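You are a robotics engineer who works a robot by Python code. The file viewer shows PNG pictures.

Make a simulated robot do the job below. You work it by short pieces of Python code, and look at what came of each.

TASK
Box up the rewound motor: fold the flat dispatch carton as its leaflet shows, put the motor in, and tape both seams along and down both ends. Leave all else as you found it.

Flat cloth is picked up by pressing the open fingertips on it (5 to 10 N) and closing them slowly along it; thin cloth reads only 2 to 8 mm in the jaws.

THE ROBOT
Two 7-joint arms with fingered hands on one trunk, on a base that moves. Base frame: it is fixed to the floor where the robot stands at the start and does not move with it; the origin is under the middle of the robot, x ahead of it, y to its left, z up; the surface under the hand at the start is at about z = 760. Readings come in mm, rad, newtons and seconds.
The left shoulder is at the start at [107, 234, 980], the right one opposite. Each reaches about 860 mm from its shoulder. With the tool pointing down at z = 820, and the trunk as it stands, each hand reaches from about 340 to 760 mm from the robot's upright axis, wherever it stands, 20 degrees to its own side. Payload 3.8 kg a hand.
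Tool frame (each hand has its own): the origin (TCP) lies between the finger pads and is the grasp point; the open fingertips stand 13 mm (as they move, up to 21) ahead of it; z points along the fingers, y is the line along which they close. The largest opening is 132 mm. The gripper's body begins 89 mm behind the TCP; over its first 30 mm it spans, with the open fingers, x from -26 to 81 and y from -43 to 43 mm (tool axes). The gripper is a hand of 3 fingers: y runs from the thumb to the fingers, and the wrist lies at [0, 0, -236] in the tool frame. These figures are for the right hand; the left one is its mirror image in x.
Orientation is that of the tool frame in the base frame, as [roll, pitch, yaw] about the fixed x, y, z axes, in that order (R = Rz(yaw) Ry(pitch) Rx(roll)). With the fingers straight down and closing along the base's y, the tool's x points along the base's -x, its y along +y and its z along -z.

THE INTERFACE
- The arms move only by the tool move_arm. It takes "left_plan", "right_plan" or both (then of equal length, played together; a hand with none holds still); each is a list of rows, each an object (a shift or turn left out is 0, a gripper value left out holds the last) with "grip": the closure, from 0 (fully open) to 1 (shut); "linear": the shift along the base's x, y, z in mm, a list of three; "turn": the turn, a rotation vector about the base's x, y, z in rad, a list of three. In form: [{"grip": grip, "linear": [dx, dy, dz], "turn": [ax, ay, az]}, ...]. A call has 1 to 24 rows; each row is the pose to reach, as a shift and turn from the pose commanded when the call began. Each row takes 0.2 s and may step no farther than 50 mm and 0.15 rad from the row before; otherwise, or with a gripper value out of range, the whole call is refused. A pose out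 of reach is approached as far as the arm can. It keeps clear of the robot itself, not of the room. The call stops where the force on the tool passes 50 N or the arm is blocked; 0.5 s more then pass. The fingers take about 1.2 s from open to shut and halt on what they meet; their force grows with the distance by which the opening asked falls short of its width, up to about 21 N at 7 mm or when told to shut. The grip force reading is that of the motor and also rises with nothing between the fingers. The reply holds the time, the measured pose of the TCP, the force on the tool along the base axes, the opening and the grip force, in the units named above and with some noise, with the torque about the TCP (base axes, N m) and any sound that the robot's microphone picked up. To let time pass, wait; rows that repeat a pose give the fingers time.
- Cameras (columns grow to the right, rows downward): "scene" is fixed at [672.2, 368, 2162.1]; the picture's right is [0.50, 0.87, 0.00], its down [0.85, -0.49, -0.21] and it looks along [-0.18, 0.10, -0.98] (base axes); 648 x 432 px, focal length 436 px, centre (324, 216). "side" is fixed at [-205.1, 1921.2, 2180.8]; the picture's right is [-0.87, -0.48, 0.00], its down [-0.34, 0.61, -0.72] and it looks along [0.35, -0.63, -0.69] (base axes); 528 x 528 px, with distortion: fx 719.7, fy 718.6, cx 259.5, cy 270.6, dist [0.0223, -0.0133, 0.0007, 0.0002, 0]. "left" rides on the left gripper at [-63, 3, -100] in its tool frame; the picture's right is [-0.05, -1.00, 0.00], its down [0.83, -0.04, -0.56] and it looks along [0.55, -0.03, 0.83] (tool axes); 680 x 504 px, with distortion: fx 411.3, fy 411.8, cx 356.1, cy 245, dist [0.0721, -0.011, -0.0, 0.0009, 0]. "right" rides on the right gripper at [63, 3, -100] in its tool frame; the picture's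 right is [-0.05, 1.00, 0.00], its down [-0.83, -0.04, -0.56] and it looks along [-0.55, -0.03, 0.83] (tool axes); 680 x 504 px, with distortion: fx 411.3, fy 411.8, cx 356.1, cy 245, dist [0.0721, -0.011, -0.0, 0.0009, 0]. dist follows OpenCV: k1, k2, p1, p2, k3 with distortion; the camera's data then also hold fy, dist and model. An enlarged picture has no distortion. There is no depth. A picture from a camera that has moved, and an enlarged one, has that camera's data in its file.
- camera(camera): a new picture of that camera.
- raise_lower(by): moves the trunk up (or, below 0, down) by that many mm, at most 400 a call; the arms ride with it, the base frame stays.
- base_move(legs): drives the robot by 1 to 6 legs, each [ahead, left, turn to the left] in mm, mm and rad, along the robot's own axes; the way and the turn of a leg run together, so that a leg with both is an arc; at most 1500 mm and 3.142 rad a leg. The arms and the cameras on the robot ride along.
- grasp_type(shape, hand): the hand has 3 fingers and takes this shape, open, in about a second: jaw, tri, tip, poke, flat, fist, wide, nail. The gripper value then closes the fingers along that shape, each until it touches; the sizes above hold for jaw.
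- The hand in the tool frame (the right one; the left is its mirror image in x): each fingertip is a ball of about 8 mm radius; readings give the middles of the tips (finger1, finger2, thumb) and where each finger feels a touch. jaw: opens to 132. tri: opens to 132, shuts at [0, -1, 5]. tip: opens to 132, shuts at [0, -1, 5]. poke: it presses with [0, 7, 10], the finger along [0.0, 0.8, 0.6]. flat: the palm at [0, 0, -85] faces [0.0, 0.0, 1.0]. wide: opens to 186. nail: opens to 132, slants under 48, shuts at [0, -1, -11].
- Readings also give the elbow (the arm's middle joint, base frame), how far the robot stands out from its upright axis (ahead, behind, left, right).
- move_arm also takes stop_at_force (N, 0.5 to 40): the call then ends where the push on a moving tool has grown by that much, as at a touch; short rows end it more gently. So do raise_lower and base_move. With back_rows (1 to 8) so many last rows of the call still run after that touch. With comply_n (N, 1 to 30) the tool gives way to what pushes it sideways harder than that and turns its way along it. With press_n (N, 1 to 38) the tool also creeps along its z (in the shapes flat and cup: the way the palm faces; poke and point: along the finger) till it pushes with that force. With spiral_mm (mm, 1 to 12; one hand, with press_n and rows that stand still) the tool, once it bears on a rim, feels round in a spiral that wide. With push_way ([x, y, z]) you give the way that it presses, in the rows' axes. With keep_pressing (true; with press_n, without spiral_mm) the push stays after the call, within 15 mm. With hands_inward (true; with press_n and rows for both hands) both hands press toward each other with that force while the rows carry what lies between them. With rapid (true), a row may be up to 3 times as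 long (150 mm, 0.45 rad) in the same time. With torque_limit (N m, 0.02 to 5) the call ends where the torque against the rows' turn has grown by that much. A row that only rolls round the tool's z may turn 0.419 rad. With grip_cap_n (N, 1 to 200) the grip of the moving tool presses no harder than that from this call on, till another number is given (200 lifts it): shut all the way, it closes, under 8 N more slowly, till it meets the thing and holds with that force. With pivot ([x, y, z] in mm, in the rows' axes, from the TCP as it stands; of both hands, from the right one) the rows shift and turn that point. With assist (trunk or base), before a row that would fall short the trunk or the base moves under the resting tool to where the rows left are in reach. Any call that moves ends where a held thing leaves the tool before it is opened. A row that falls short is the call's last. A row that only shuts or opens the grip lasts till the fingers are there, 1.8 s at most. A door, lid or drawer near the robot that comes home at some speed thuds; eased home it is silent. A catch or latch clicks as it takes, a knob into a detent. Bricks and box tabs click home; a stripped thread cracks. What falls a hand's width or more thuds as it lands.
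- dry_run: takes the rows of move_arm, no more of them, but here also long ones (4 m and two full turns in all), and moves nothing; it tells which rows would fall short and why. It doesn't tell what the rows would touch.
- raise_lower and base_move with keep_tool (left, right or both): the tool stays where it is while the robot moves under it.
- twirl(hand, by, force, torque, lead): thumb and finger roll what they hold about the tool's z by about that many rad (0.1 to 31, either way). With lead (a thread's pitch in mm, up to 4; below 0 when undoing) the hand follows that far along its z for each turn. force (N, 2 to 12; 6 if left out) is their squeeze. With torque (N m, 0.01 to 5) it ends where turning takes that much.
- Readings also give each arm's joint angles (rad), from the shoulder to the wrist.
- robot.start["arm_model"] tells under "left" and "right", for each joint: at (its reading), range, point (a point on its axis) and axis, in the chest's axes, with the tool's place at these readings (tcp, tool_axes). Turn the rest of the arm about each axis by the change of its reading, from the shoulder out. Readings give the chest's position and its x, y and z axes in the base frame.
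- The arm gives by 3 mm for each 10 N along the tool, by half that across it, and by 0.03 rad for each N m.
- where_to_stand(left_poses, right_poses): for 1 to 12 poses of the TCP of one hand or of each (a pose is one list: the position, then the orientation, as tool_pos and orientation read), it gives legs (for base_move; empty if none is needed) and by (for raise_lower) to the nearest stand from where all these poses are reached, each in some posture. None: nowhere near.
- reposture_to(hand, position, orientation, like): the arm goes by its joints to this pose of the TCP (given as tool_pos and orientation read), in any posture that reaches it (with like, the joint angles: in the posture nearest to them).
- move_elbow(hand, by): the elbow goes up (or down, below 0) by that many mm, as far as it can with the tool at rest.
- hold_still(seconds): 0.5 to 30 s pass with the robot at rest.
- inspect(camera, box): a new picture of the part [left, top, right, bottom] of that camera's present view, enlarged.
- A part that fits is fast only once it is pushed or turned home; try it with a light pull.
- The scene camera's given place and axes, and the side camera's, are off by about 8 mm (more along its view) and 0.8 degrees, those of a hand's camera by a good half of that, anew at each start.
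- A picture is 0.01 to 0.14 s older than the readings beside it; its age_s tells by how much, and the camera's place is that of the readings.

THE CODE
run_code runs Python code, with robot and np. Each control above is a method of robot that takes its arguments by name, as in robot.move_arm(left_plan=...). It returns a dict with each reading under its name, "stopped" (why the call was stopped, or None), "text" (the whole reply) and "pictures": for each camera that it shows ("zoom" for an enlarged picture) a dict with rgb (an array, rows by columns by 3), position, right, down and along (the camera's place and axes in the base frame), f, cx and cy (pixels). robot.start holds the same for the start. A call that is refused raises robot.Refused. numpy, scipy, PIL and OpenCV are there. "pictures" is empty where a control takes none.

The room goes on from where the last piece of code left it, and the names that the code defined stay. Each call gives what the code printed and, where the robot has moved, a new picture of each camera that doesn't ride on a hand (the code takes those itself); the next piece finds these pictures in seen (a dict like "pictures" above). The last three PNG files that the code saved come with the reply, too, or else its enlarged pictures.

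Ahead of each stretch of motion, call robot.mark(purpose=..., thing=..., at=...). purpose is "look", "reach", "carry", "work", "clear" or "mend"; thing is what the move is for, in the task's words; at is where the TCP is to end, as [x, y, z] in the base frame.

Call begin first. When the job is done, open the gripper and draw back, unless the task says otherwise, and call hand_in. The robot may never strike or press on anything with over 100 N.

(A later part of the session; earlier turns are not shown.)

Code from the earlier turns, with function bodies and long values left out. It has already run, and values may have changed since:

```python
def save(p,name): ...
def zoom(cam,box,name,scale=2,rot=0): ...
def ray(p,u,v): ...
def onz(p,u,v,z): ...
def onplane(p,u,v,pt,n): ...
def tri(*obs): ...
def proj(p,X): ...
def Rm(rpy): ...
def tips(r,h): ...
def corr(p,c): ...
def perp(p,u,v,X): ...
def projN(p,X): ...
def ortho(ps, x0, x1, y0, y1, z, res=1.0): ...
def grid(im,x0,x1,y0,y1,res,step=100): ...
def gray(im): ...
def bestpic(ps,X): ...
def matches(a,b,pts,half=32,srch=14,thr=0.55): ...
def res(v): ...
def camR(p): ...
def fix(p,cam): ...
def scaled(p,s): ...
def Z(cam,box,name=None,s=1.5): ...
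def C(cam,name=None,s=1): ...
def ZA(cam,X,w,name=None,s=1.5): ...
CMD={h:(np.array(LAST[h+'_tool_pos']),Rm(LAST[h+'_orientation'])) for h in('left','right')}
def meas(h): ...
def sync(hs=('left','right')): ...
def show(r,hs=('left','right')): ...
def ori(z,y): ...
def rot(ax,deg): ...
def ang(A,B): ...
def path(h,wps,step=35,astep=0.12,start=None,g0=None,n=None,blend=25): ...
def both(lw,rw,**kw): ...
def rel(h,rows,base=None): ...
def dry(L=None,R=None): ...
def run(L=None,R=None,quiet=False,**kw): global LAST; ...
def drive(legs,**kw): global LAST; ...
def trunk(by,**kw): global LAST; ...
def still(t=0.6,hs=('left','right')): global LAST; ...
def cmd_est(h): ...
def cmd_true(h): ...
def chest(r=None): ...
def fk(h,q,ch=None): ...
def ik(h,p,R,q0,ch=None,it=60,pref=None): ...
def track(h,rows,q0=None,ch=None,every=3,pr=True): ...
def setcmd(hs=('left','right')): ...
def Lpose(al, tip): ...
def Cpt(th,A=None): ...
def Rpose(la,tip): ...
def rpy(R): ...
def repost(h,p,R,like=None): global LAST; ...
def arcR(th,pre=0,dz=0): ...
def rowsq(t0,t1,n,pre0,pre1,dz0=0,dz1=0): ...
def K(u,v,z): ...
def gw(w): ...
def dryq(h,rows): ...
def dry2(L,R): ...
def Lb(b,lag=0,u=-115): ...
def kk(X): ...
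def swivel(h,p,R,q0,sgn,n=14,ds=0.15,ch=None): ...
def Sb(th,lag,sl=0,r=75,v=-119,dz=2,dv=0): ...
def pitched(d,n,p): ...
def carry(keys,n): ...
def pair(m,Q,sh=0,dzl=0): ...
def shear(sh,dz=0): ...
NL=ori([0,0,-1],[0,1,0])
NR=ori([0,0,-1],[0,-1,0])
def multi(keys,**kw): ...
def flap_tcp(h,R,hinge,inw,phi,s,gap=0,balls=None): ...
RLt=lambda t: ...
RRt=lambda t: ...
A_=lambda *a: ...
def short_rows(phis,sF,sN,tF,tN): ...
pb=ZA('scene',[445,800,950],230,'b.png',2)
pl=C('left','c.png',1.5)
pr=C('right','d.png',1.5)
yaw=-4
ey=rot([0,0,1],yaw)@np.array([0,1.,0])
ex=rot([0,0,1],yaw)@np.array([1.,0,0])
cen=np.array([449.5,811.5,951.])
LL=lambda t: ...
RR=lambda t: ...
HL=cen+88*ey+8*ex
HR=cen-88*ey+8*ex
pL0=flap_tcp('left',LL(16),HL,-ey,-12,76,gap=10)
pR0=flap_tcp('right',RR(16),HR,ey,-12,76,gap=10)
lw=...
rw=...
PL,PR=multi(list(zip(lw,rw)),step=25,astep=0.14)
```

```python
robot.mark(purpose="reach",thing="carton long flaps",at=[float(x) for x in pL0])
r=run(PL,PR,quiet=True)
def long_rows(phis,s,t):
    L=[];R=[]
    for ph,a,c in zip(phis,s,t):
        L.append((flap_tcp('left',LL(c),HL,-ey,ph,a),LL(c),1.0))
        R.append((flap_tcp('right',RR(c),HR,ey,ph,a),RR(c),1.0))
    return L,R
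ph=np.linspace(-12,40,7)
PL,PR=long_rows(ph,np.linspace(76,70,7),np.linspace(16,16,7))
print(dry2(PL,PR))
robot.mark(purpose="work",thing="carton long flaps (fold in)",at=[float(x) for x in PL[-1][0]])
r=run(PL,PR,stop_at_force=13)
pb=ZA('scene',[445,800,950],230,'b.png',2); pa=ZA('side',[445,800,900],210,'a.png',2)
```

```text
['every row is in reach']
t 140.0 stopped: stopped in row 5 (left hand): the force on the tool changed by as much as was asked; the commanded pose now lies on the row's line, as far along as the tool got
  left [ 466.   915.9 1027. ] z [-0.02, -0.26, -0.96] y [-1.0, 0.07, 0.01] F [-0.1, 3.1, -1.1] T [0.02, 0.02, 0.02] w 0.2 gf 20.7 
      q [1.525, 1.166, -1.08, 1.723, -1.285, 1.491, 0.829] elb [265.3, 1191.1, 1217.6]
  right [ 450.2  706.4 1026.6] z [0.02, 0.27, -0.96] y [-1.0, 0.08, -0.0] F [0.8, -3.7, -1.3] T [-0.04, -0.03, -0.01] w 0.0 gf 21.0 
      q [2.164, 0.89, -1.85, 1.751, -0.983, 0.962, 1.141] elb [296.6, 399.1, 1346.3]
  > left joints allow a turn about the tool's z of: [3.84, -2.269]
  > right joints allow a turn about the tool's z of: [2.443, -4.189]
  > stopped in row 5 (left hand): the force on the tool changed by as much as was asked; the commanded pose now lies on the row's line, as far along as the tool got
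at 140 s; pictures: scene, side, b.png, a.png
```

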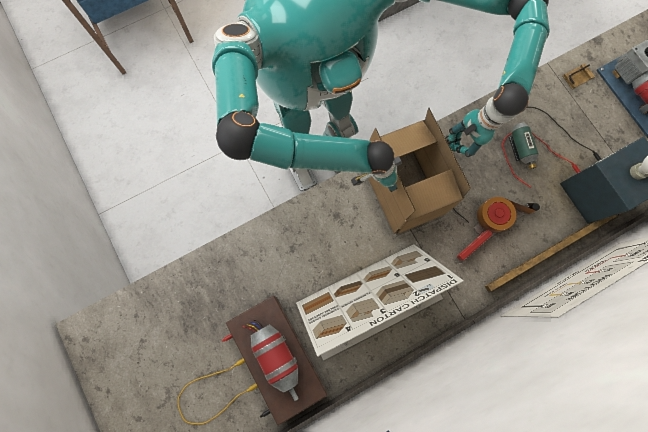

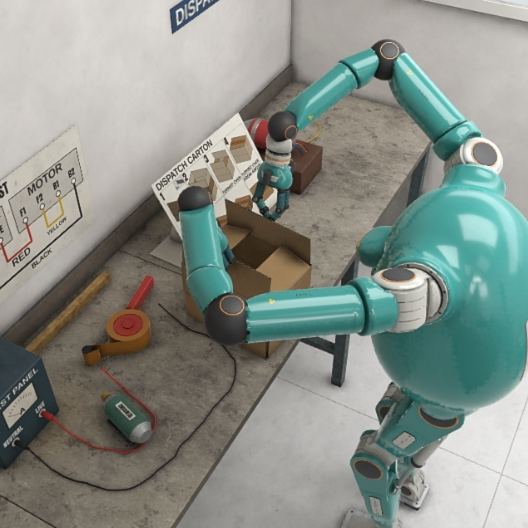

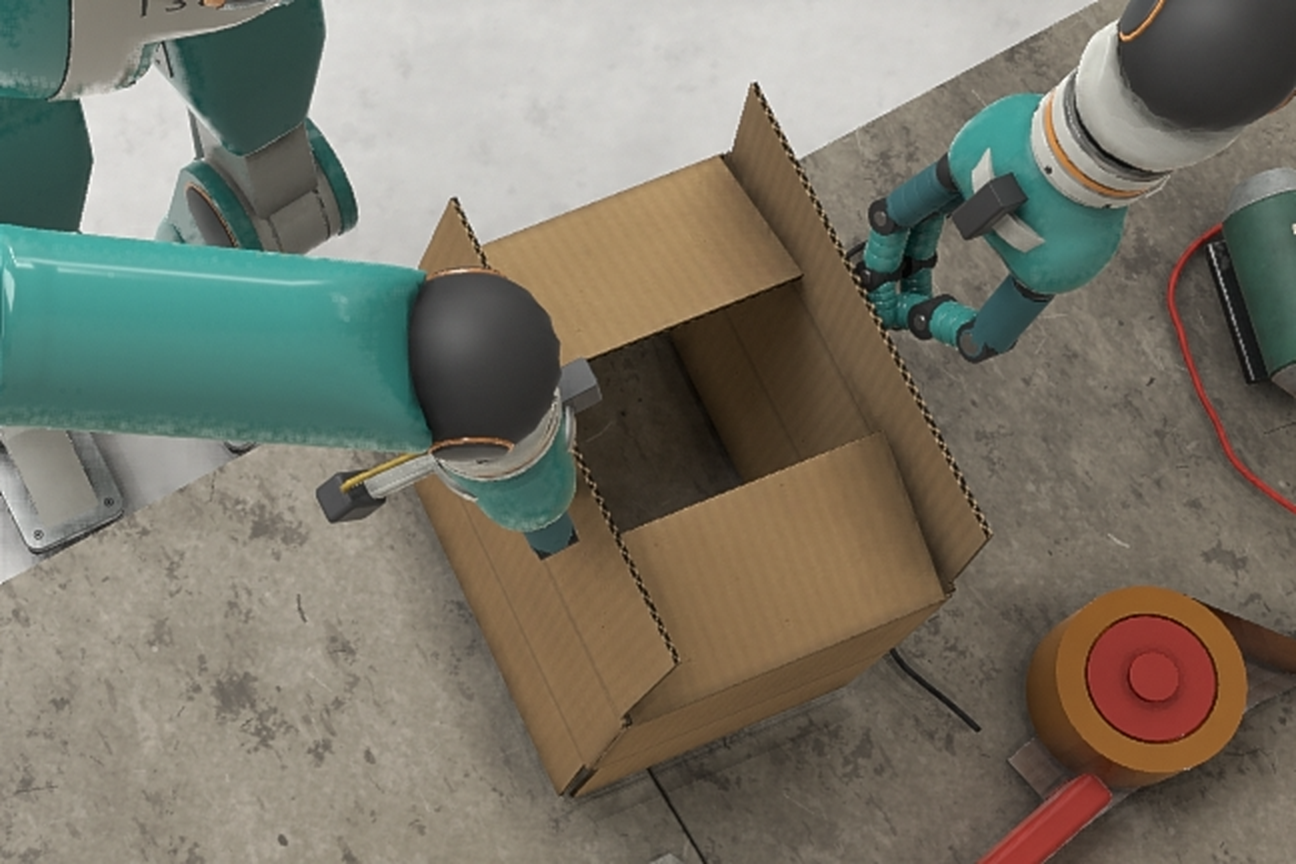

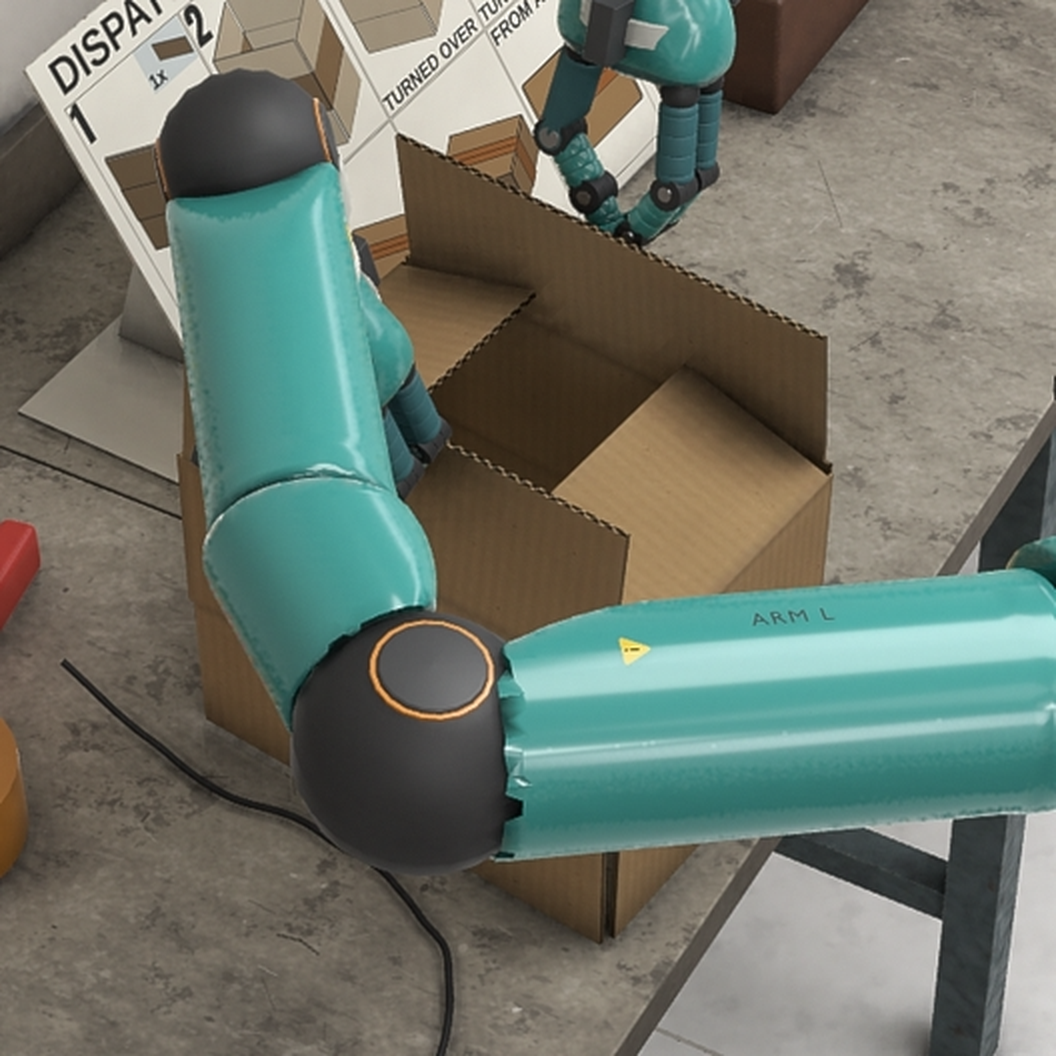

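```python
print('L near tip',tri((pb,755,84),(pa,626,537)))
print('R near tip',tri((pb,455,199),(pa,827,337)))
print('R far tip',tri((pb,677,661),(pa,399,134)))
print('L far tip',onz(pb,989,535,1046).round())
print('near short tip L',onz(pb,801,276,985).round(),'far short tip L',onz(pb,883,433,985).round())
print('far short tip R',onz(pa,535,293,985).round(),'near short tip R',onz(pa,686,366,985).round())
print('hinge C',onz(pa,831,470,955).round(),'hinge D',tri((pb,630,720),(pa,405,262)))
print('foot near-left',onz(pa,603,941,760).round(),'foot far-left',onz(pa,206,718,760).round(),'foot far right',onz(pb,564,795,760).round())
```

```text
L near tip (array([ 333.3,  907.5, 1043.2]), [0.1, 0.1])
R near tip (array([ 313.8,  745.4, 1044.5]), [1.1, 1.1])
R far tip (array([ 565. ,  716.7, 1052. ]), [0.0, 0.0])
L far tip [ 584.  880. 1046.]
near short tip L [417. 900. 985.] far short tip L [508. 891. 985.]
far short tip R [484. 723. 985.] near short tip R [392. 736. 985.]
hinge C [309. 739. 955.] hinge D (array([570.5, 709. , 960.2]), [0.1, 0.1])
foot near-left [342. 914. 760.] foot far-left [599. 882. 760.] foot far right [573. 709. 760.]
at 140 s; pictures: none, as the robot has not moved
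```

```python
setcmd()
pl_,pr_=CMD['left'][0].copy(),CMD['right'][0].copy(); print(pl_,pr_)
PL=[(pl_+A_(0,2,-5),LL(16),1.),(pl_+A_(1,10,-9),LL(16),1.),(pl_+A_(1,22,-9),LL(16),1.),(pl_+A_(2,32,0),LL(16),1.),(pl_+A_(3,34,22),LL(15),1.)]
PR=[(pr_+A_(0,-2,-5),RR(16),1.),(pr_+A_(-1,-10,-9),RR(16),1.),(pr_+A_(-1,-22,-9),RR(16),1.),(pr_+A_(-2,-32,0),RR(16),1.),(pr_+A_(-3,-34,22),RR(15),1.)]
NLy=lambda t,yw=-7: rot([0,0,1],yw)@RLt(t)
NRy=lambda t,yw=-7: rot([0,0,1],yw)@RRt(t)
lw=[((474,935,1072),rot([0,0,1],-10)@LL(13),1),((512,830,1072),NLy(5,8),1),((514,800,1025),NLy(6),1)]
rw=[((442,690,1072),rot([0,0,1],10)@RR(13),1),((392,795,1072),NRy(5,-20),1),((388,822,1025),NRy(6),1)]
PL2=path('left',lw,start=PL[-1][:2],g0=1,n=13); PR2=path('right',rw,start=PR[-1][:2],g0=1,n=13)
for a,b in zip(PL2,PR2): print(a[0].round(),b[0].round())
print(dry2(PL+PL2,PR+PR2))
robot.mark(purpose="mend",thing="carton short flaps (stand too high for the long flaps)",at=[514,800,1025])
r=run(PL+PL2,PR+PR2)
pb=ZA('scene',[445,800,950],230,'b.png',2); pa=ZA('side',[445,800,900],210,'a.png',2); pl=C('left','c.png',1.5); pr=C('right',None,1.5) if False else None
```

```text
[ 464.8  914.1 1028.5] [ 450.   707.5 1027.8]
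[ 472.  939. 1066.] [ 444.  685. 1065.]
[ 476.  929. 1072.] [ 439.  696. 1072.]
[ 480.  917. 1072.] [ 434.  707. 1072.]
[ 484.  906. 1072.] [ 429.  717. 1072.]
[ 488.  895. 1072.] [ 424.  728. 1072.]
[ 492.  884. 1072.] [ 419.  739. 1072.]
[ 496.  873. 1072.] [ 413.  750. 1072.]
[ 500.  862. 1072.] [ 408.  761. 1072.]
[ 504.  851. 1072.] [ 403.  772. 1072.]
[ 508.  840. 1072.] [ 398.  783. 1072.]
[ 512.  829. 1070.] [ 393.  794. 1072.]
[ 513.  814. 1048.] [ 390.  808. 1050.]
[ 514.  800. 1025.] [ 388.  822. 1025.]
['every row is in reach']
t 144.1 stopped: None
  left [ 514.7  799.1 1026.2] z [-0.11, 0.01, -0.99] y [0.12, 0.99, -0.0] F [-0.5, 1.0, -0.9] T [0.04, 0.01, 0.01] w 0.2 gf 20.9 
      q [1.766, 0.611, -1.215, 1.196, -1.417, 1.754, -0.724] elb [343.6, 1022.3, 1227.4]
  right [ 387.3  823.3 1027. ] z [0.1, -0.01, -1.0] y [-0.11, -0.99, -0.0] F [-0.3, 0.2, -0.5] T [0.01, 0.0, -0.01] w 0.0 gf 21.0 
      q [2.197, 0.457, -1.632, 1.625, -1.197, 1.271, 0.077] elb [317.0, 539.4, 1339.4]
  > left joints allow a turn about the tool's z of: [2.269, -3.84]
  > right joints allow a turn about the tool's z of: [3.84, -3.142]
at 144 s; pictures: scene, side, b.png, a.png, c.png
```

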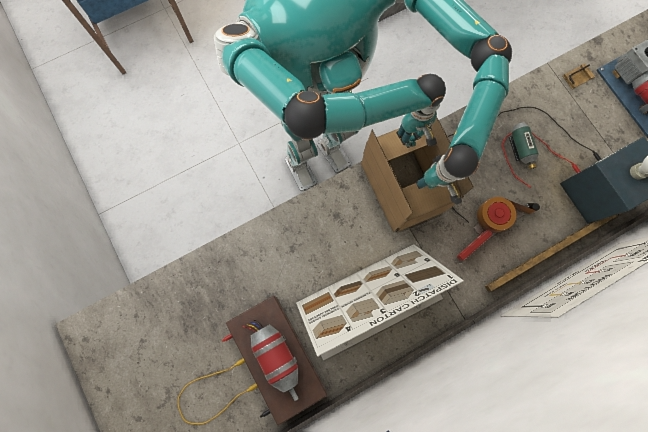

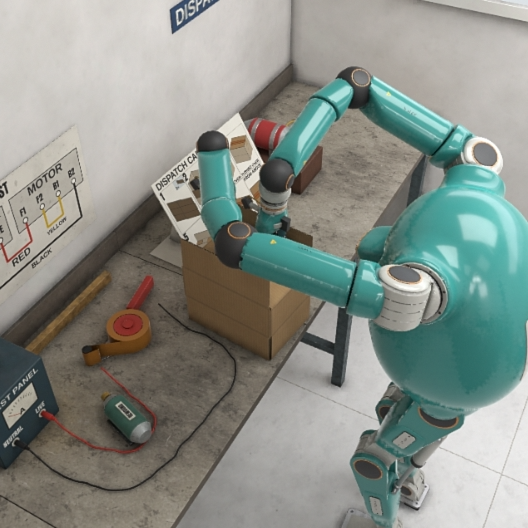

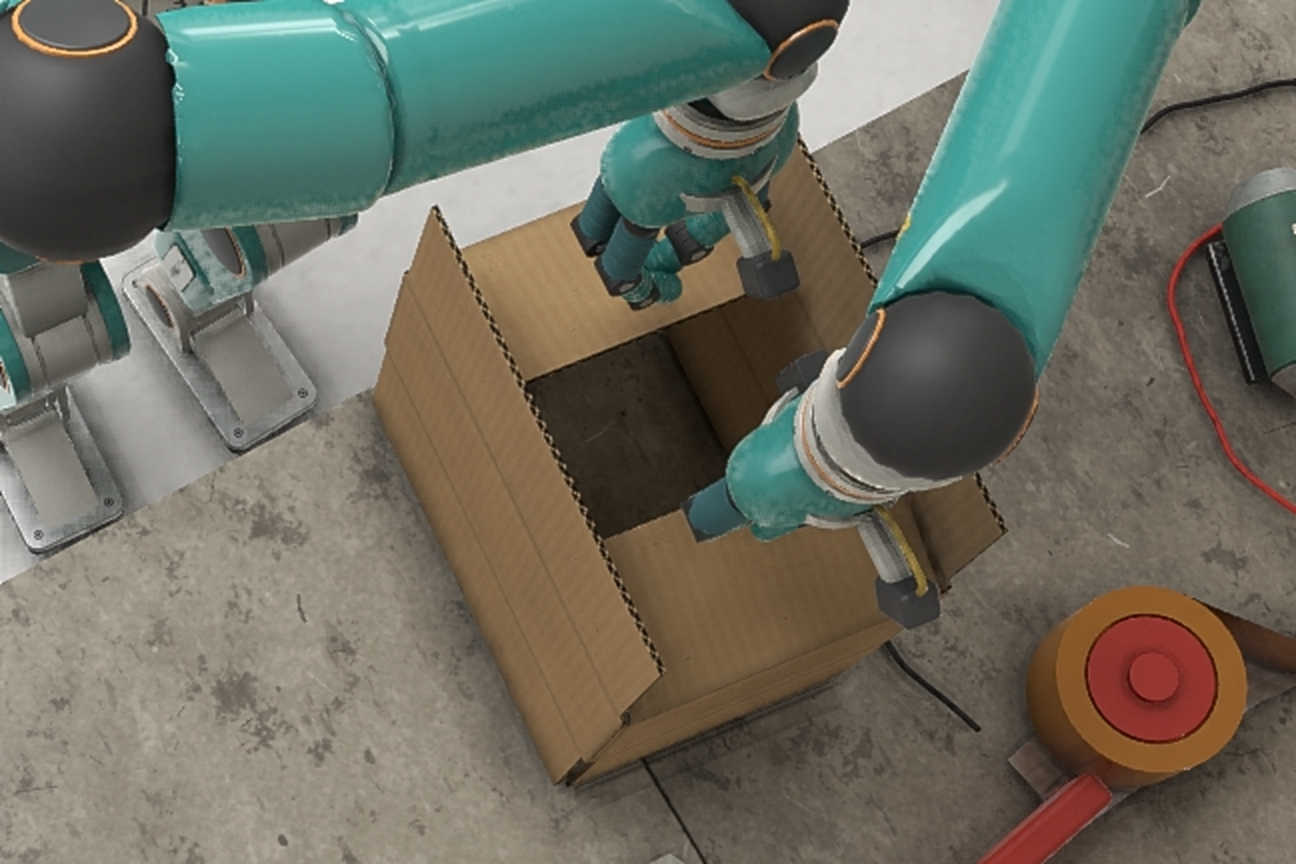

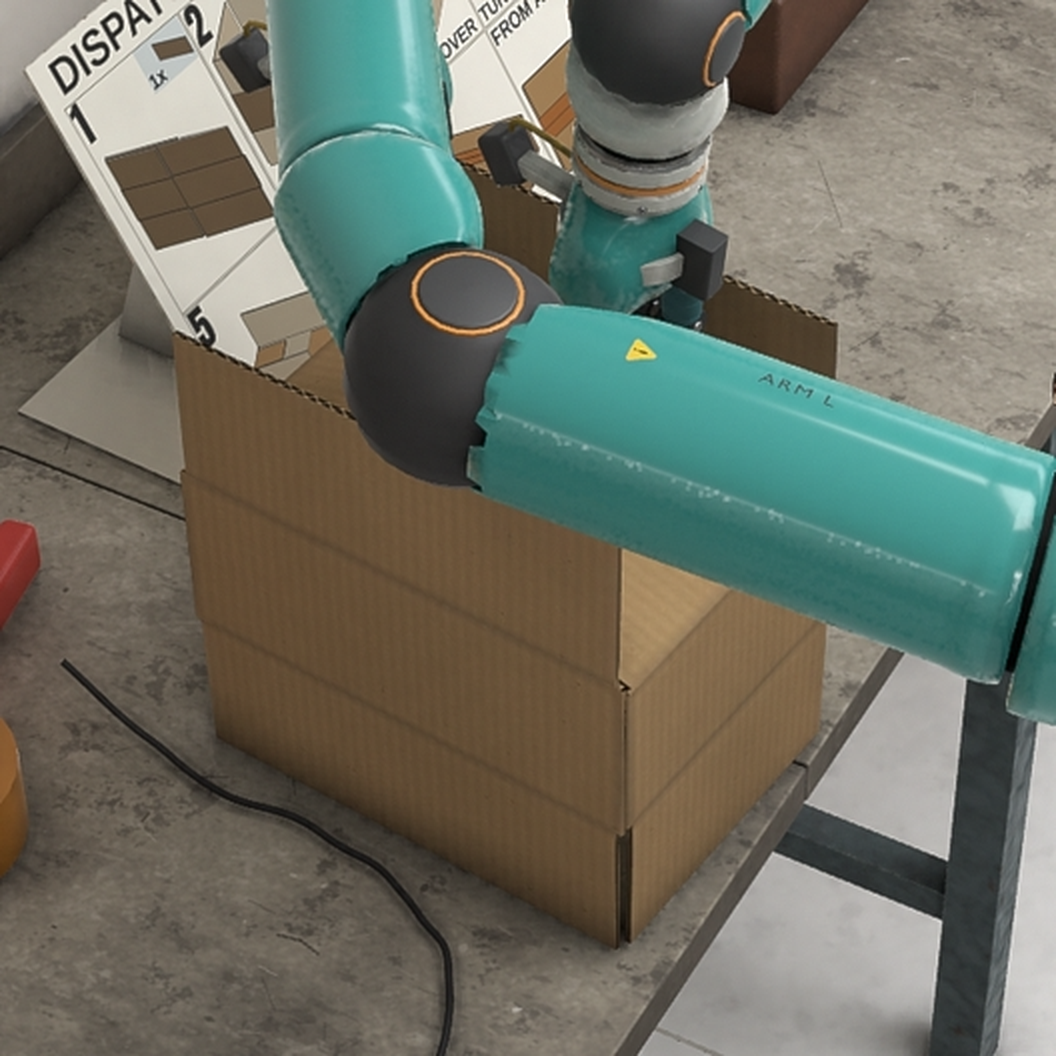

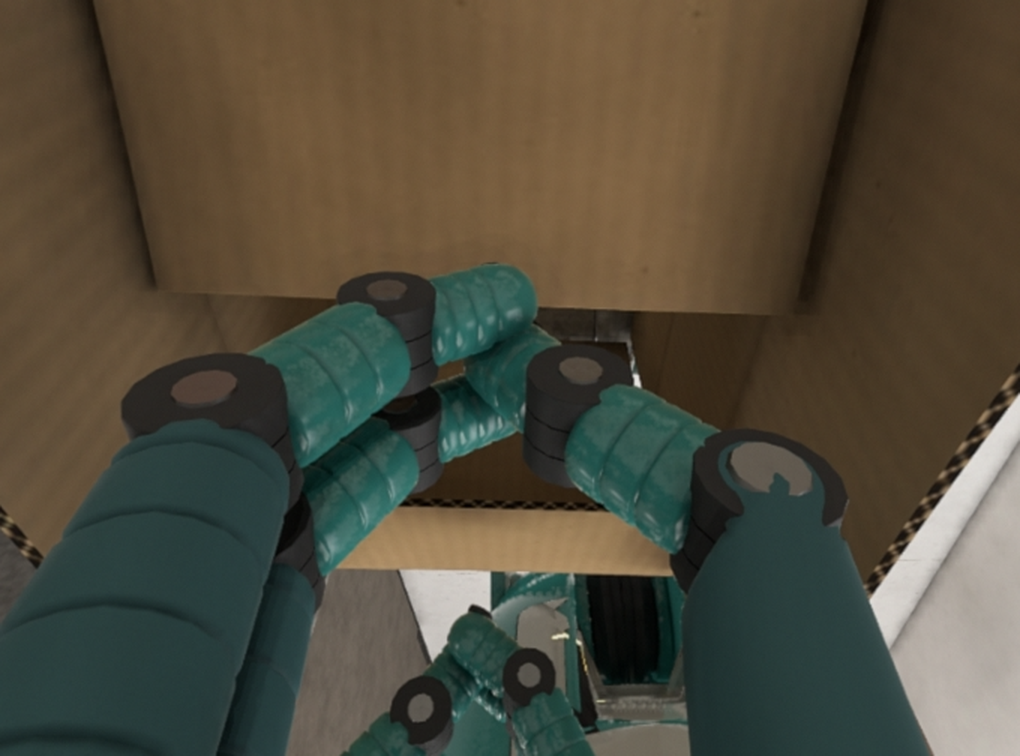

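```python
print('R near tip',tri((pb,436,207),(pa,837,323)))
print('L far tip',tri((pb,1004,531),(pa,175,332)))
print('R far tip',onz(pb,662,671,1043).round())
print('B',onz(pa,625,688,953).round(),'A',onz(pa,183,470,953).round(),onz(pb,947,592,953).round(),'D',onz(pb,625,719,953).round(),'C',onz(pb,405,272,953).round())
print('foot near-left',onz(pa,617,947,760).round(),'foot far-left',onz(pa,217,735,760).round(),'foot far right',onz(pb,560,784,760).round(),onz(pb,374,400,760).round())
for z in (975,980,985):
    c=onz(pl,157,290,z); d=onz(pl,799,314,z); print(z,c.round(),d.round(),np.linalg.norm(c-d).round(),onz(pb,606,538,z).round(),onz(pb,682,509,z).round())
```

```text
R near tip (array([ 313.4,  734.9, 1045.4]), [0.8, 0.8])
L far tip (array([ 585.8,  888.7, 1044.4]), [0.4, 0.4])
R far tip [ 565.  711. 1043.]
B [330. 915. 953.] A [590. 890. 953.] [592. 888. 953.] D [568. 709. 953.] C [308. 733. 953.]
foot near-left [334. 914. 760.] foot far-left [588. 889. 760.] foot far right [567. 711. 760.] [312. 734. 760.]
975 [503. 894. 975.] [482. 717. 975.] 178.0 [486. 743. 975.] [492. 785. 975.]
980 [506. 891. 980.] [486. 719. 980.] 172.0 [487. 742. 980.] [493. 783. 980.]
985 [509. 887. 985.] [490. 722. 985.] 166.0 [488. 740. 985.] [493. 781. 985.]
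at 144 s; pictures: none, as the robot has not moved
```

```python
e=np.array([0.993,-0.12,0]); HF=np.array([576,791.5,951.]); HN=np.array([322,832,951.])
def short_rows(phis,s,t):
    L=[];R=[]
    for ph,a,c in zip(phis,s,t):
        L.append((flap_tcp('left',NLy(c),HF,-e,ph,a),NLy(c),1.0))
        R.append((flap_tcp('right',NRy(c),HN,e,ph,a),NRy(c),1.0))
    return L,R
ph=np.array([70,88,106,124,142,154])
PL,PR=short_rows(ph,[64,64,64,65,66,66],[6,6,5,4,2,1])
PL2,PR2=short_rows([161,168,174],[66,66,66],[0,0,0])
for a,b in zip(PL+PL2,PR+PR2): print(a[0].round(),b[0].round())
print(dry2(PL+PL2,PR+PR2))
robot.mark(purpose="work",thing="carton short flaps (crease home)",at=[float(x) for x in PL2[-1][0]])
r=run(PL,PR)
if not r['stopped']: r=run(PL2,PR2,stop_at_force=6)
pb=ZA('scene',[445,800,950],230,'b.png',2); pl=C('left','c.png',1.5); pr=C('right','d.png',1.5)
```

```text
[522. 798. 990.] [376. 826. 990.]
[513. 799. 969.] [385. 824. 969.]
[510. 800. 952.] [388. 824. 952.]
[511. 799. 932.] [387. 824. 932.]
[518. 799. 913.] [380. 825. 913.]
[527. 797. 902.] [371. 826. 902.]
[533. 797. 896.] [365. 827. 896.]
[540. 796. 891.] [358. 828. 891.]
[547. 795. 888.] [351. 828. 888.]
['every row is in reach']
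t 145.8 stopped: None
  left [527.  797.5 900.5] z [-0.03, 0.0, -1.0] y [0.12, 0.99, -0.0] F [-2.0, -0.1, 1.3] T [-0.02, 0.0, -0.04] w 0.2 gf 20.5 
      q [1.588, 0.576, -1.304, 1.246, -1.593, 1.51, -0.709] elb [345.4, 1028.6, 1163.5]
  right [371.8 826.  903.3] z [0.02, 0.0, -1.0] y [-0.12, -0.99, -0.0] F [1.6, 0.7, 2.2] T [-0.01, 0.03, -0.01] w 0.0 gf 21.3 
      q [2.016, 0.344, -1.754, 1.614, -1.314, 1.098, 0.131] elb [339.3, 560.2, 1269.0]
  > left joints allow a turn about the tool's z of: [2.269, -3.665]
  > right joints allow a turn about the tool's z of: [3.84, -3.142]
t 147.2 stopped: None
  left [547.2 795.4 886.9] z [-0.01, -0.0, -1.0] y [0.12, 0.99, -0.0] F [-3.1, -0.1, 1.6] T [-0.01, -0.06, 0.01] w 0.2 gf 20.7 
      q [1.583, 0.524, -1.314, 1.129, -1.616, 1.478, -0.773] elb [346.9, 1012.0, 1155.6]
  right [351.2 827.8 888.8] z [-0.0, 0.0, -1.0] y [-0.12, -0.99, -0.0] F [1.8, 0.1, 1.7] T [-0.02, 0.02, -0.04] w 0.0 gf 20.7 
      q [2.002, 0.325, -1.765, 1.653, -1.33, 1.072, 0.183] elb [339.9, 560.9, 1262.1]
  > left joints allow a turn about the tool's z of: [2.094, -3.84]
  > right joints allow a turn about the tool's z of: [3.84, -3.142]
at 147 s; pictures: scene, side, b.png, c.png, d.png
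```

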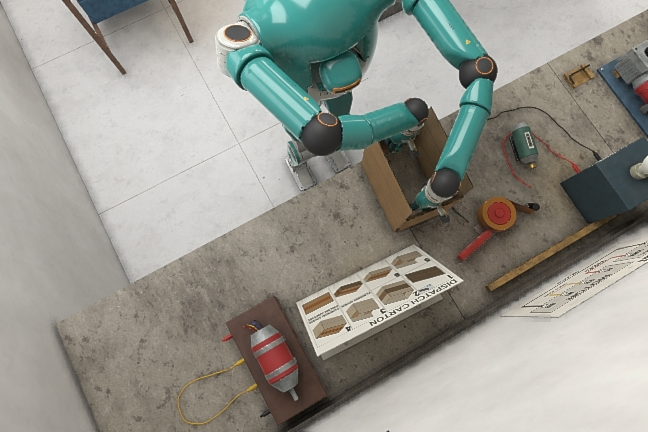

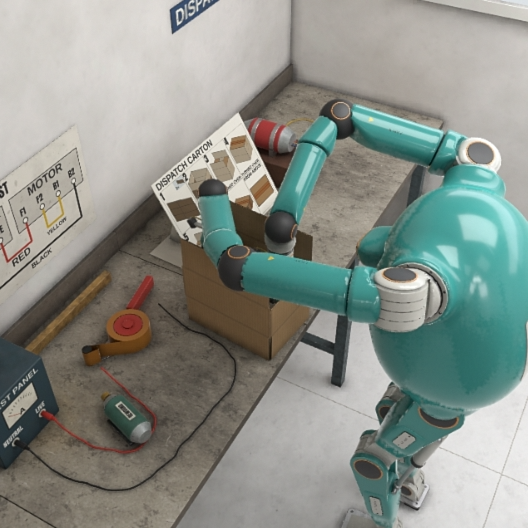

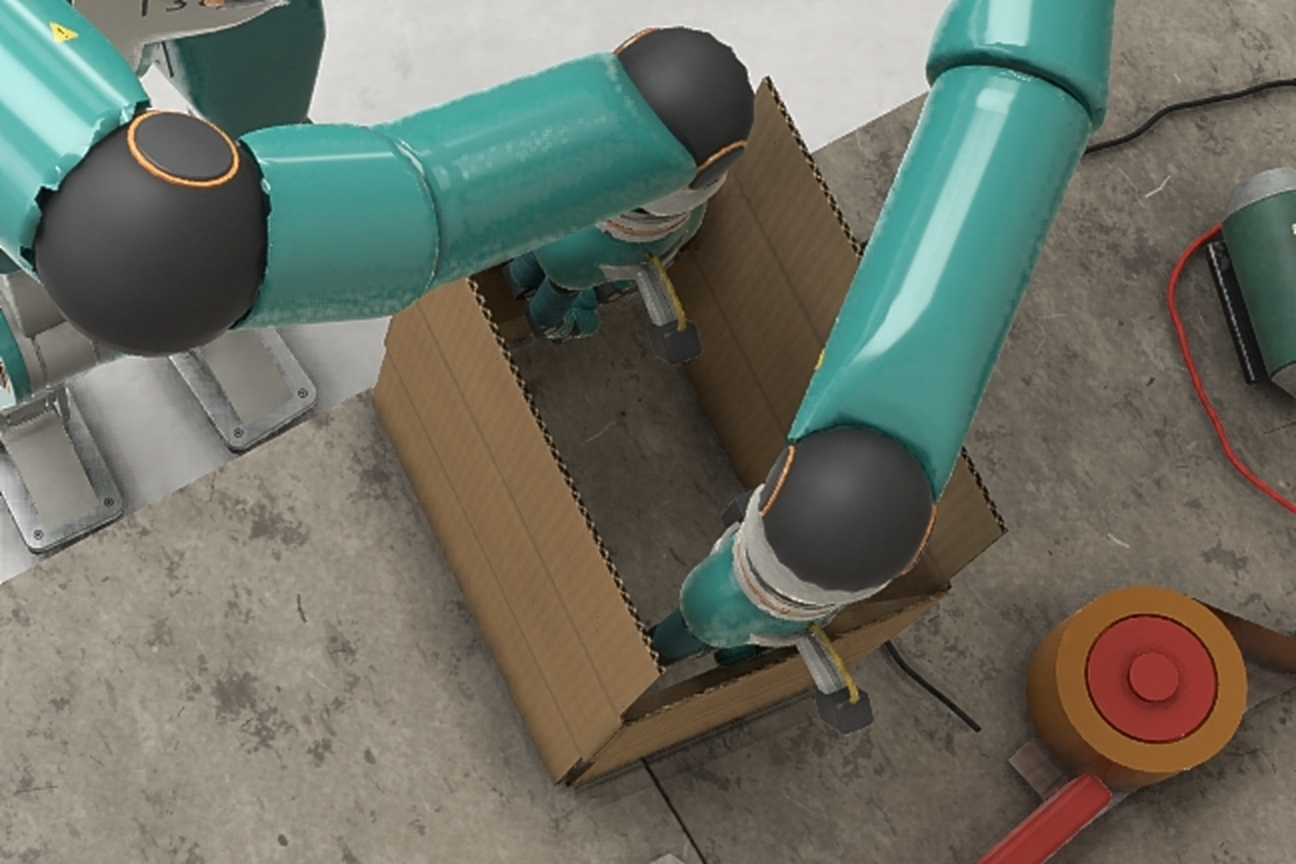

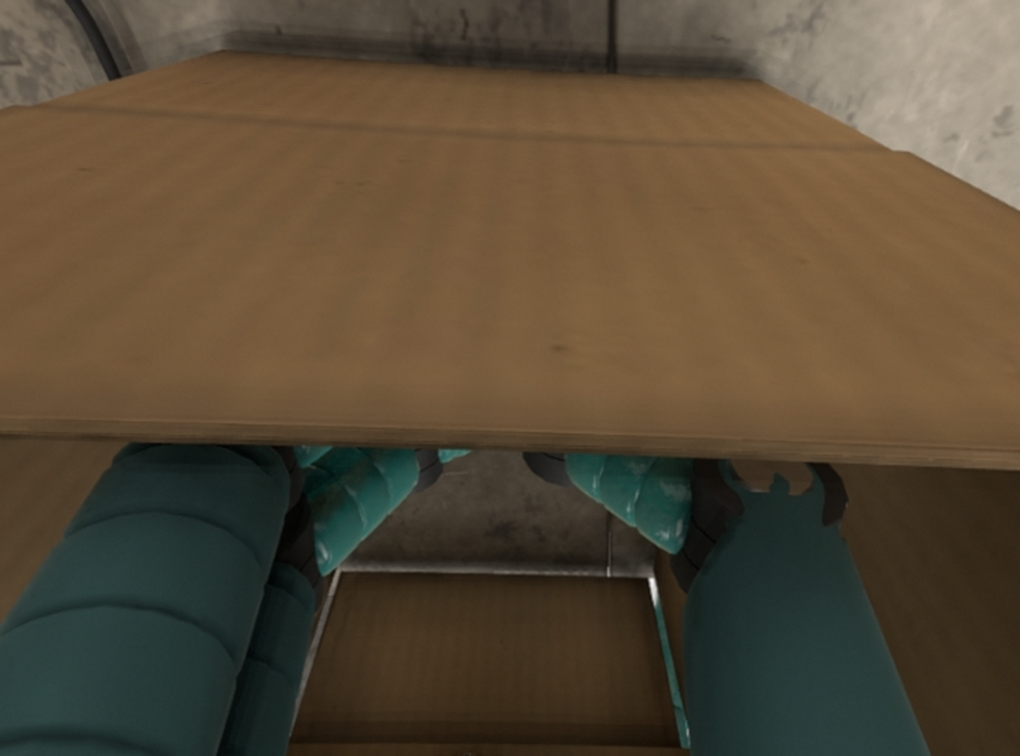

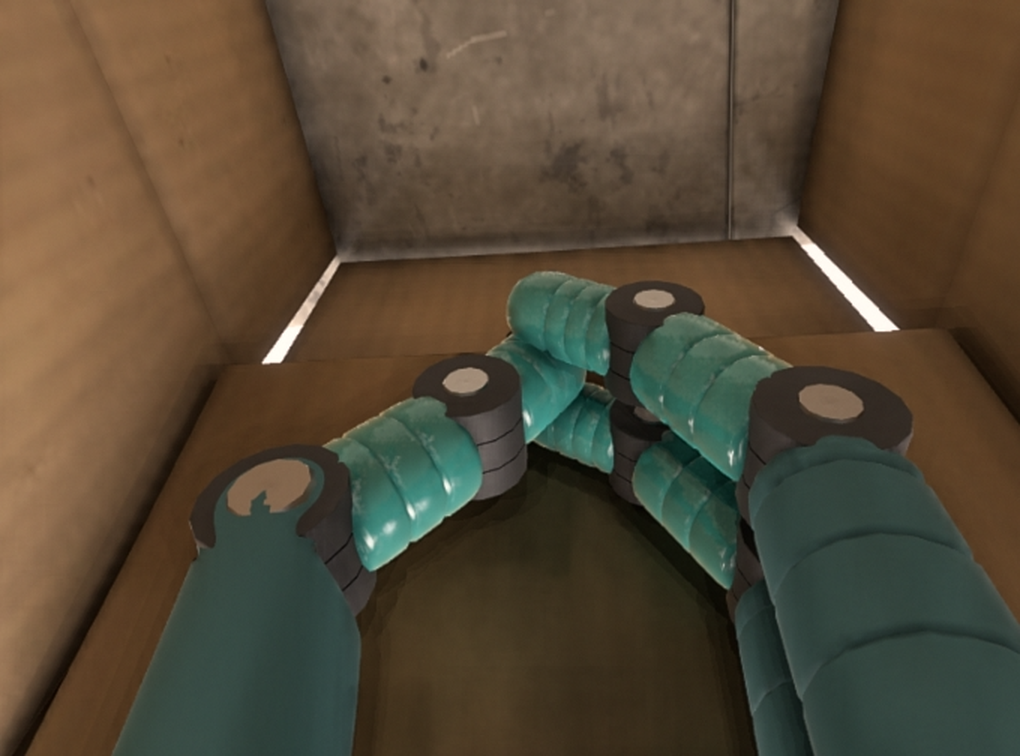

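```python
PL2,PR2=short_rows([177],[66],[0])
r=run(PL2,PR2,stop_at_force=5)
if r['stopped']: setcmd()
PL,PR=short_rows([160,142,124,106,88,68],[66,66,65,64,64,64],[0,2,4,5,6,6])
yaw=-5.5; ey=rot([0,0,1],yaw)@np.array([0,1.,0]); ex=rot([0,0,1],yaw)@np.array([1.,0,0]); cen=np.array([449,812,954.5])
LL=lambda t: rot(ex,-t)@rot([0,0,1],90+yaw)@NL
RR=lambda t: rot(ex,t)@rot([0,0,1],-90+yaw)@NR
HL=cen+88.5*ey+8*ex; HR=cen-88.5*ey+8*ex
pL0=flap_tcp('left',LL(14),HL,-ey,0,76,gap=10); pR0=flap_tcp('right',RR(14),HR,ey,0,76,gap=10); print(pL0,pR0)
lw=[((508,815,1072),NLy(4,20),1),((pL0[0]+2,pL0[1]-4,1074),rot([0,0,1],-8)@LL(13),1),((pL0[0],pL0[1],1052),LL(14),1),(pL0,LL(14),1)]
rw=[((392,808,1072),NRy(4,-34),1),((pR0[0]-2,pR0[1]+4,1074),rot([0,0,1],8)@RR(13),1),((pR0[0],pR0[1],1052),RR(14),1),(pR0,RR(14),1)]
PL3=path('left',lw,start=PL[-1][:2],g0=1,n=14); PR3=path('right',rw,start=PR[-1][:2],g0=1,n=14)
for a,b in zip(PL3,PR3): print(a[0].round(),b[0].round())
d=dry2(PL+PL3,PR+PR3); print(d)
if d==['every row is in reach']:
    robot.mark(purpose="reach",thing="carton long flaps",at=[float(x) for x in pL0])
    r=run(PL+PL3,PR+PR3)
    pb=ZA('scene',[445,800,950],230,'b.png',2); pa=ZA('side',[445,800,900],210,'a.png',2)
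```

```text
t 147.8 stopped: None
  left [550.4 793.8 886.7] z [-0.01, 0.0, -1.0] y [0.12, 0.99, -0.0] F [-2.8, 0.8, 1.0] T [0.02, -0.02, 0.02] w 0.2 gf 20.5 
      q [1.583, 0.513, -1.314, 1.107, -1.616, 1.475, -0.787] elb [347.5, 1008.6, 1151.7]
  right [348.3 829.1 887. ] z [-0.0, 0.0, -1.0] y [-0.12, -0.99, -0.0] F [2.7, 0.2, 2.2] T [-0.02, 0.05, 0.02] w 0.0 gf 21.2 
      q [2.002, 0.321, -1.765, 1.658, -1.335, 1.068, 0.195] elb [339.8, 562.2, 1259.8]
  > left_touch: [[-20.0, 20.1, -8.0], -, -]
  > right_touch: [-, [-18.7, 18.7, -9.9], -]
  > left joints allow a turn about the tool's z of: [2.094, -3.84]
  > right joints allow a turn about the tool's z of: [3.84, -3.142]
[ 468.6  932.  1030.5] [ 445.3  690.4 1030.5]
[ 520.  802. 1012.] [ 379.  821. 1012.]
[ 516.  807. 1033.] [ 383.  817. 1032.]
[ 512.  811. 1053.] [ 388.  812. 1052.]
[ 508.  816. 1072.] [ 392.  808. 1072.]
[ 503.  830. 1072.] [ 398.  794. 1072.]
[ 499.  843. 1073.] [ 405.  780. 1072.]
[ 494.  857. 1073.] [ 411.  766. 1073.]
[ 490.  871. 1073.] [ 417.  752. 1073.]
[ 485.  884. 1073.] [ 423.  739. 1073.]
[ 481.  898. 1073.] [ 430.  725. 1073.]
[ 476.  911. 1074.] [ 436.  711. 1074.]
[ 472.  925. 1074.] [ 442.  697. 1074.]
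[ 469.  931. 1059.] [ 445.  692. 1059.]
[ 469.  932. 1030.] [ 445.  690. 1030.]
['every row is in reach']
t 152.3 stopped: None
  left [ 469.2  932.2 1029.3] z [-0.02, -0.25, -0.97] y [-1.0, 0.09, -0.0] F [0.6, -0.5, 0.6] T [0.02, 0.02, 0.01] w 0.2 gf 21.0 
      q [1.557, 1.196, -1.133, 1.702, -1.26, 1.485, 0.761] elb [256.4, 1199.5, 1229.0]
  right [ 445.4  692.5 1031. ] z [0.02, 0.25, -0.97] y [-1.0, 0.09, 0.0] F [0.1, 0.3, -0.4] T [0.02, 0.03, 0.0] w 0.0 gf 21.0 
      q [2.164, 0.923, -1.848, 1.777, -0.995, 0.99, 1.162] elb [291.3, 388.1, 1350.7]
  > left joints allow a turn about the tool's z of: [3.84, -2.269]
  > right joints allow a turn about the tool's z of: [2.443, -4.363]
at 152 s; pictures: scene, side, b.png, a.png
```

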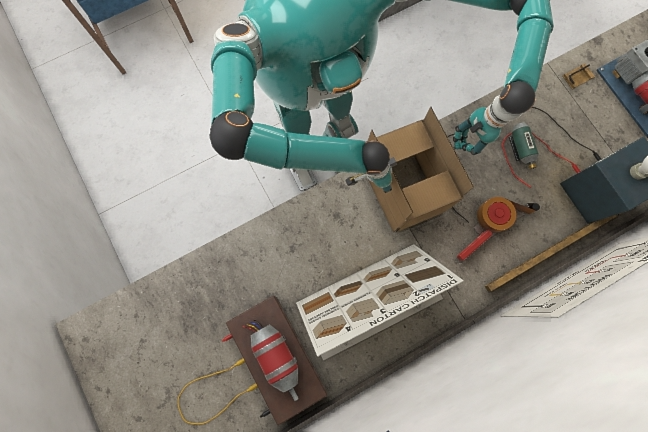

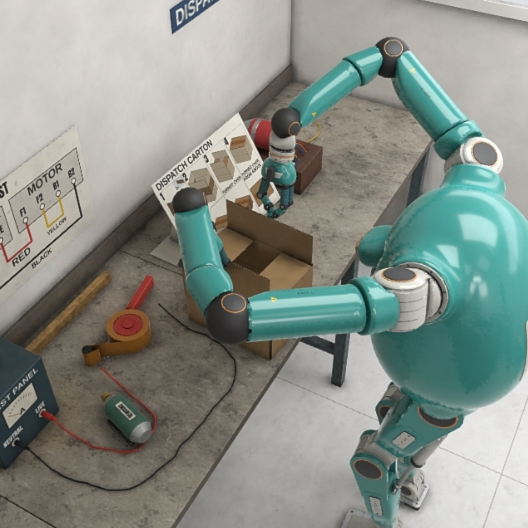

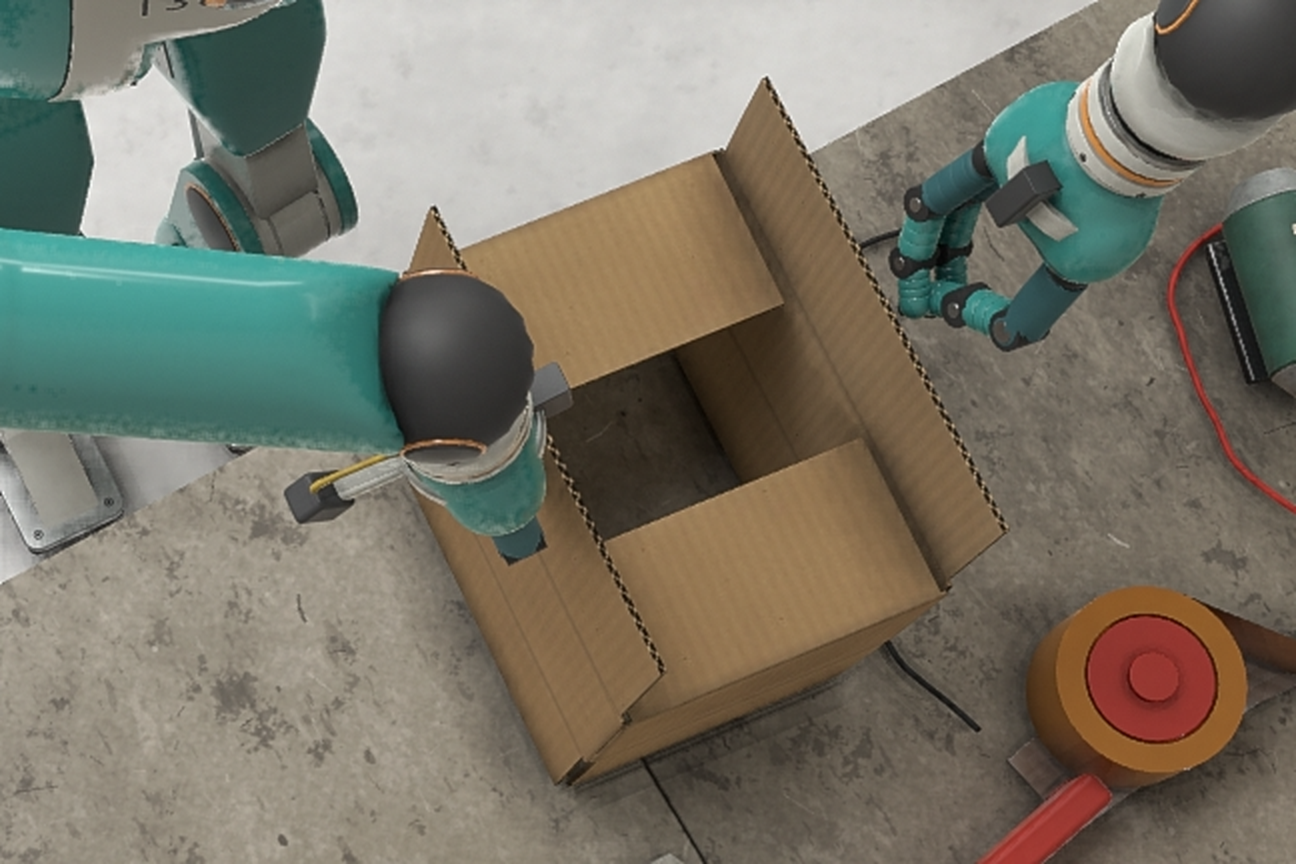

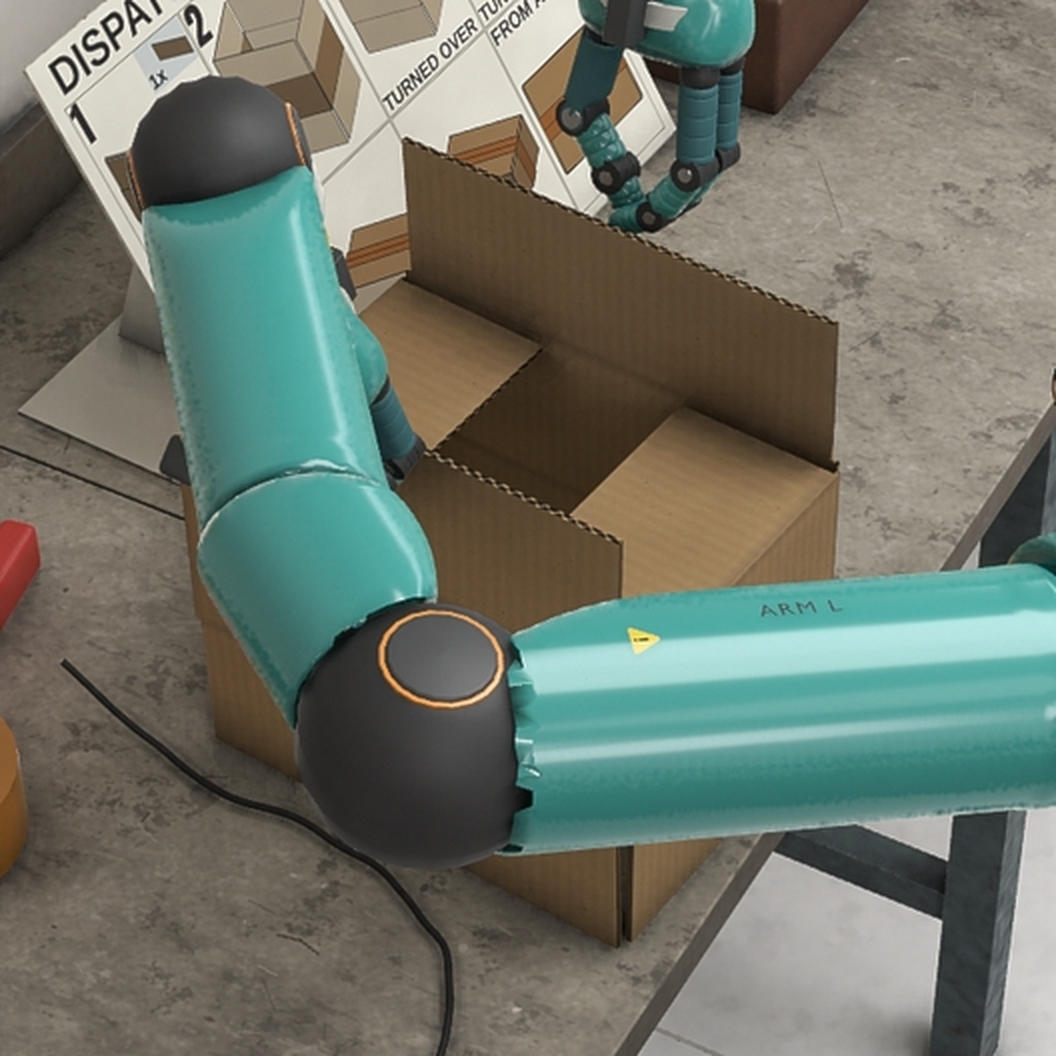

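```python
print('short tips',tri((pb,783,304),(pa,687,407)) if False else onz(pb,783,304,955).round(),onz(pa,543,347,955).round(),onz(pa,687,407,955).round())
ph=np.linspace(0,56,7)
PL,PR=long_rows(ph,np.linspace(75,65,7),np.linspace(14,16,7))
print(dry2(PL,PR))
robot.mark(purpose="work",thing="carton long flaps (fold in)",at=[float(x) for x in PL[-1][0]])
r=run(PL,PR,stop_at_force=14)
pb=ZA('scene',[445,800,950],230,'b.png',2); pa=ZA('side',[445,800,900],210,'a.png',2)
print([l for l in r['text'].split('\n') if 'stands out' in l])
```

```text
short tips [419. 897. 955.] [478. 728. 955.] [392. 733. 955.]
['every row is in reach']
t 156.0 stopped: None
  left [ 462.2  857.  1006.7] z [-0.03, -0.28, -0.96] y [-1.0, 0.1, 0.0] F [0.2, 3.3, 3.6] T [-0.04, -0.05, -0.03] w 0.2 gf 20.8 
      q [1.583, 1.058, -1.178, 1.738, -1.302, 1.391, 0.915] elb [289.7, 1160.2, 1215.0]
  right [ 451.9  764.9 1007.8] z [0.03, 0.28, -0.96] y [-1.0, 0.1, -0.0] F [-0.1, -4.1, 2.8] T [0.03, -0.04, -0.03] w 0.0 gf 20.5 
      q [2.135, 0.73, -1.82, 1.662, -1.014, 0.918, 1.246] elb [318.4, 444.6, 1333.0]
  > left joints allow a turn about the tool's z of: [3.84, -2.094]
  > right joints allow a turn about the tool's z of: [2.618, -4.363]
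['stands out: [527.0, 280.0, 490.0, 361.0]']
at 156 s; pictures: scene, side, b.png, a.png
```

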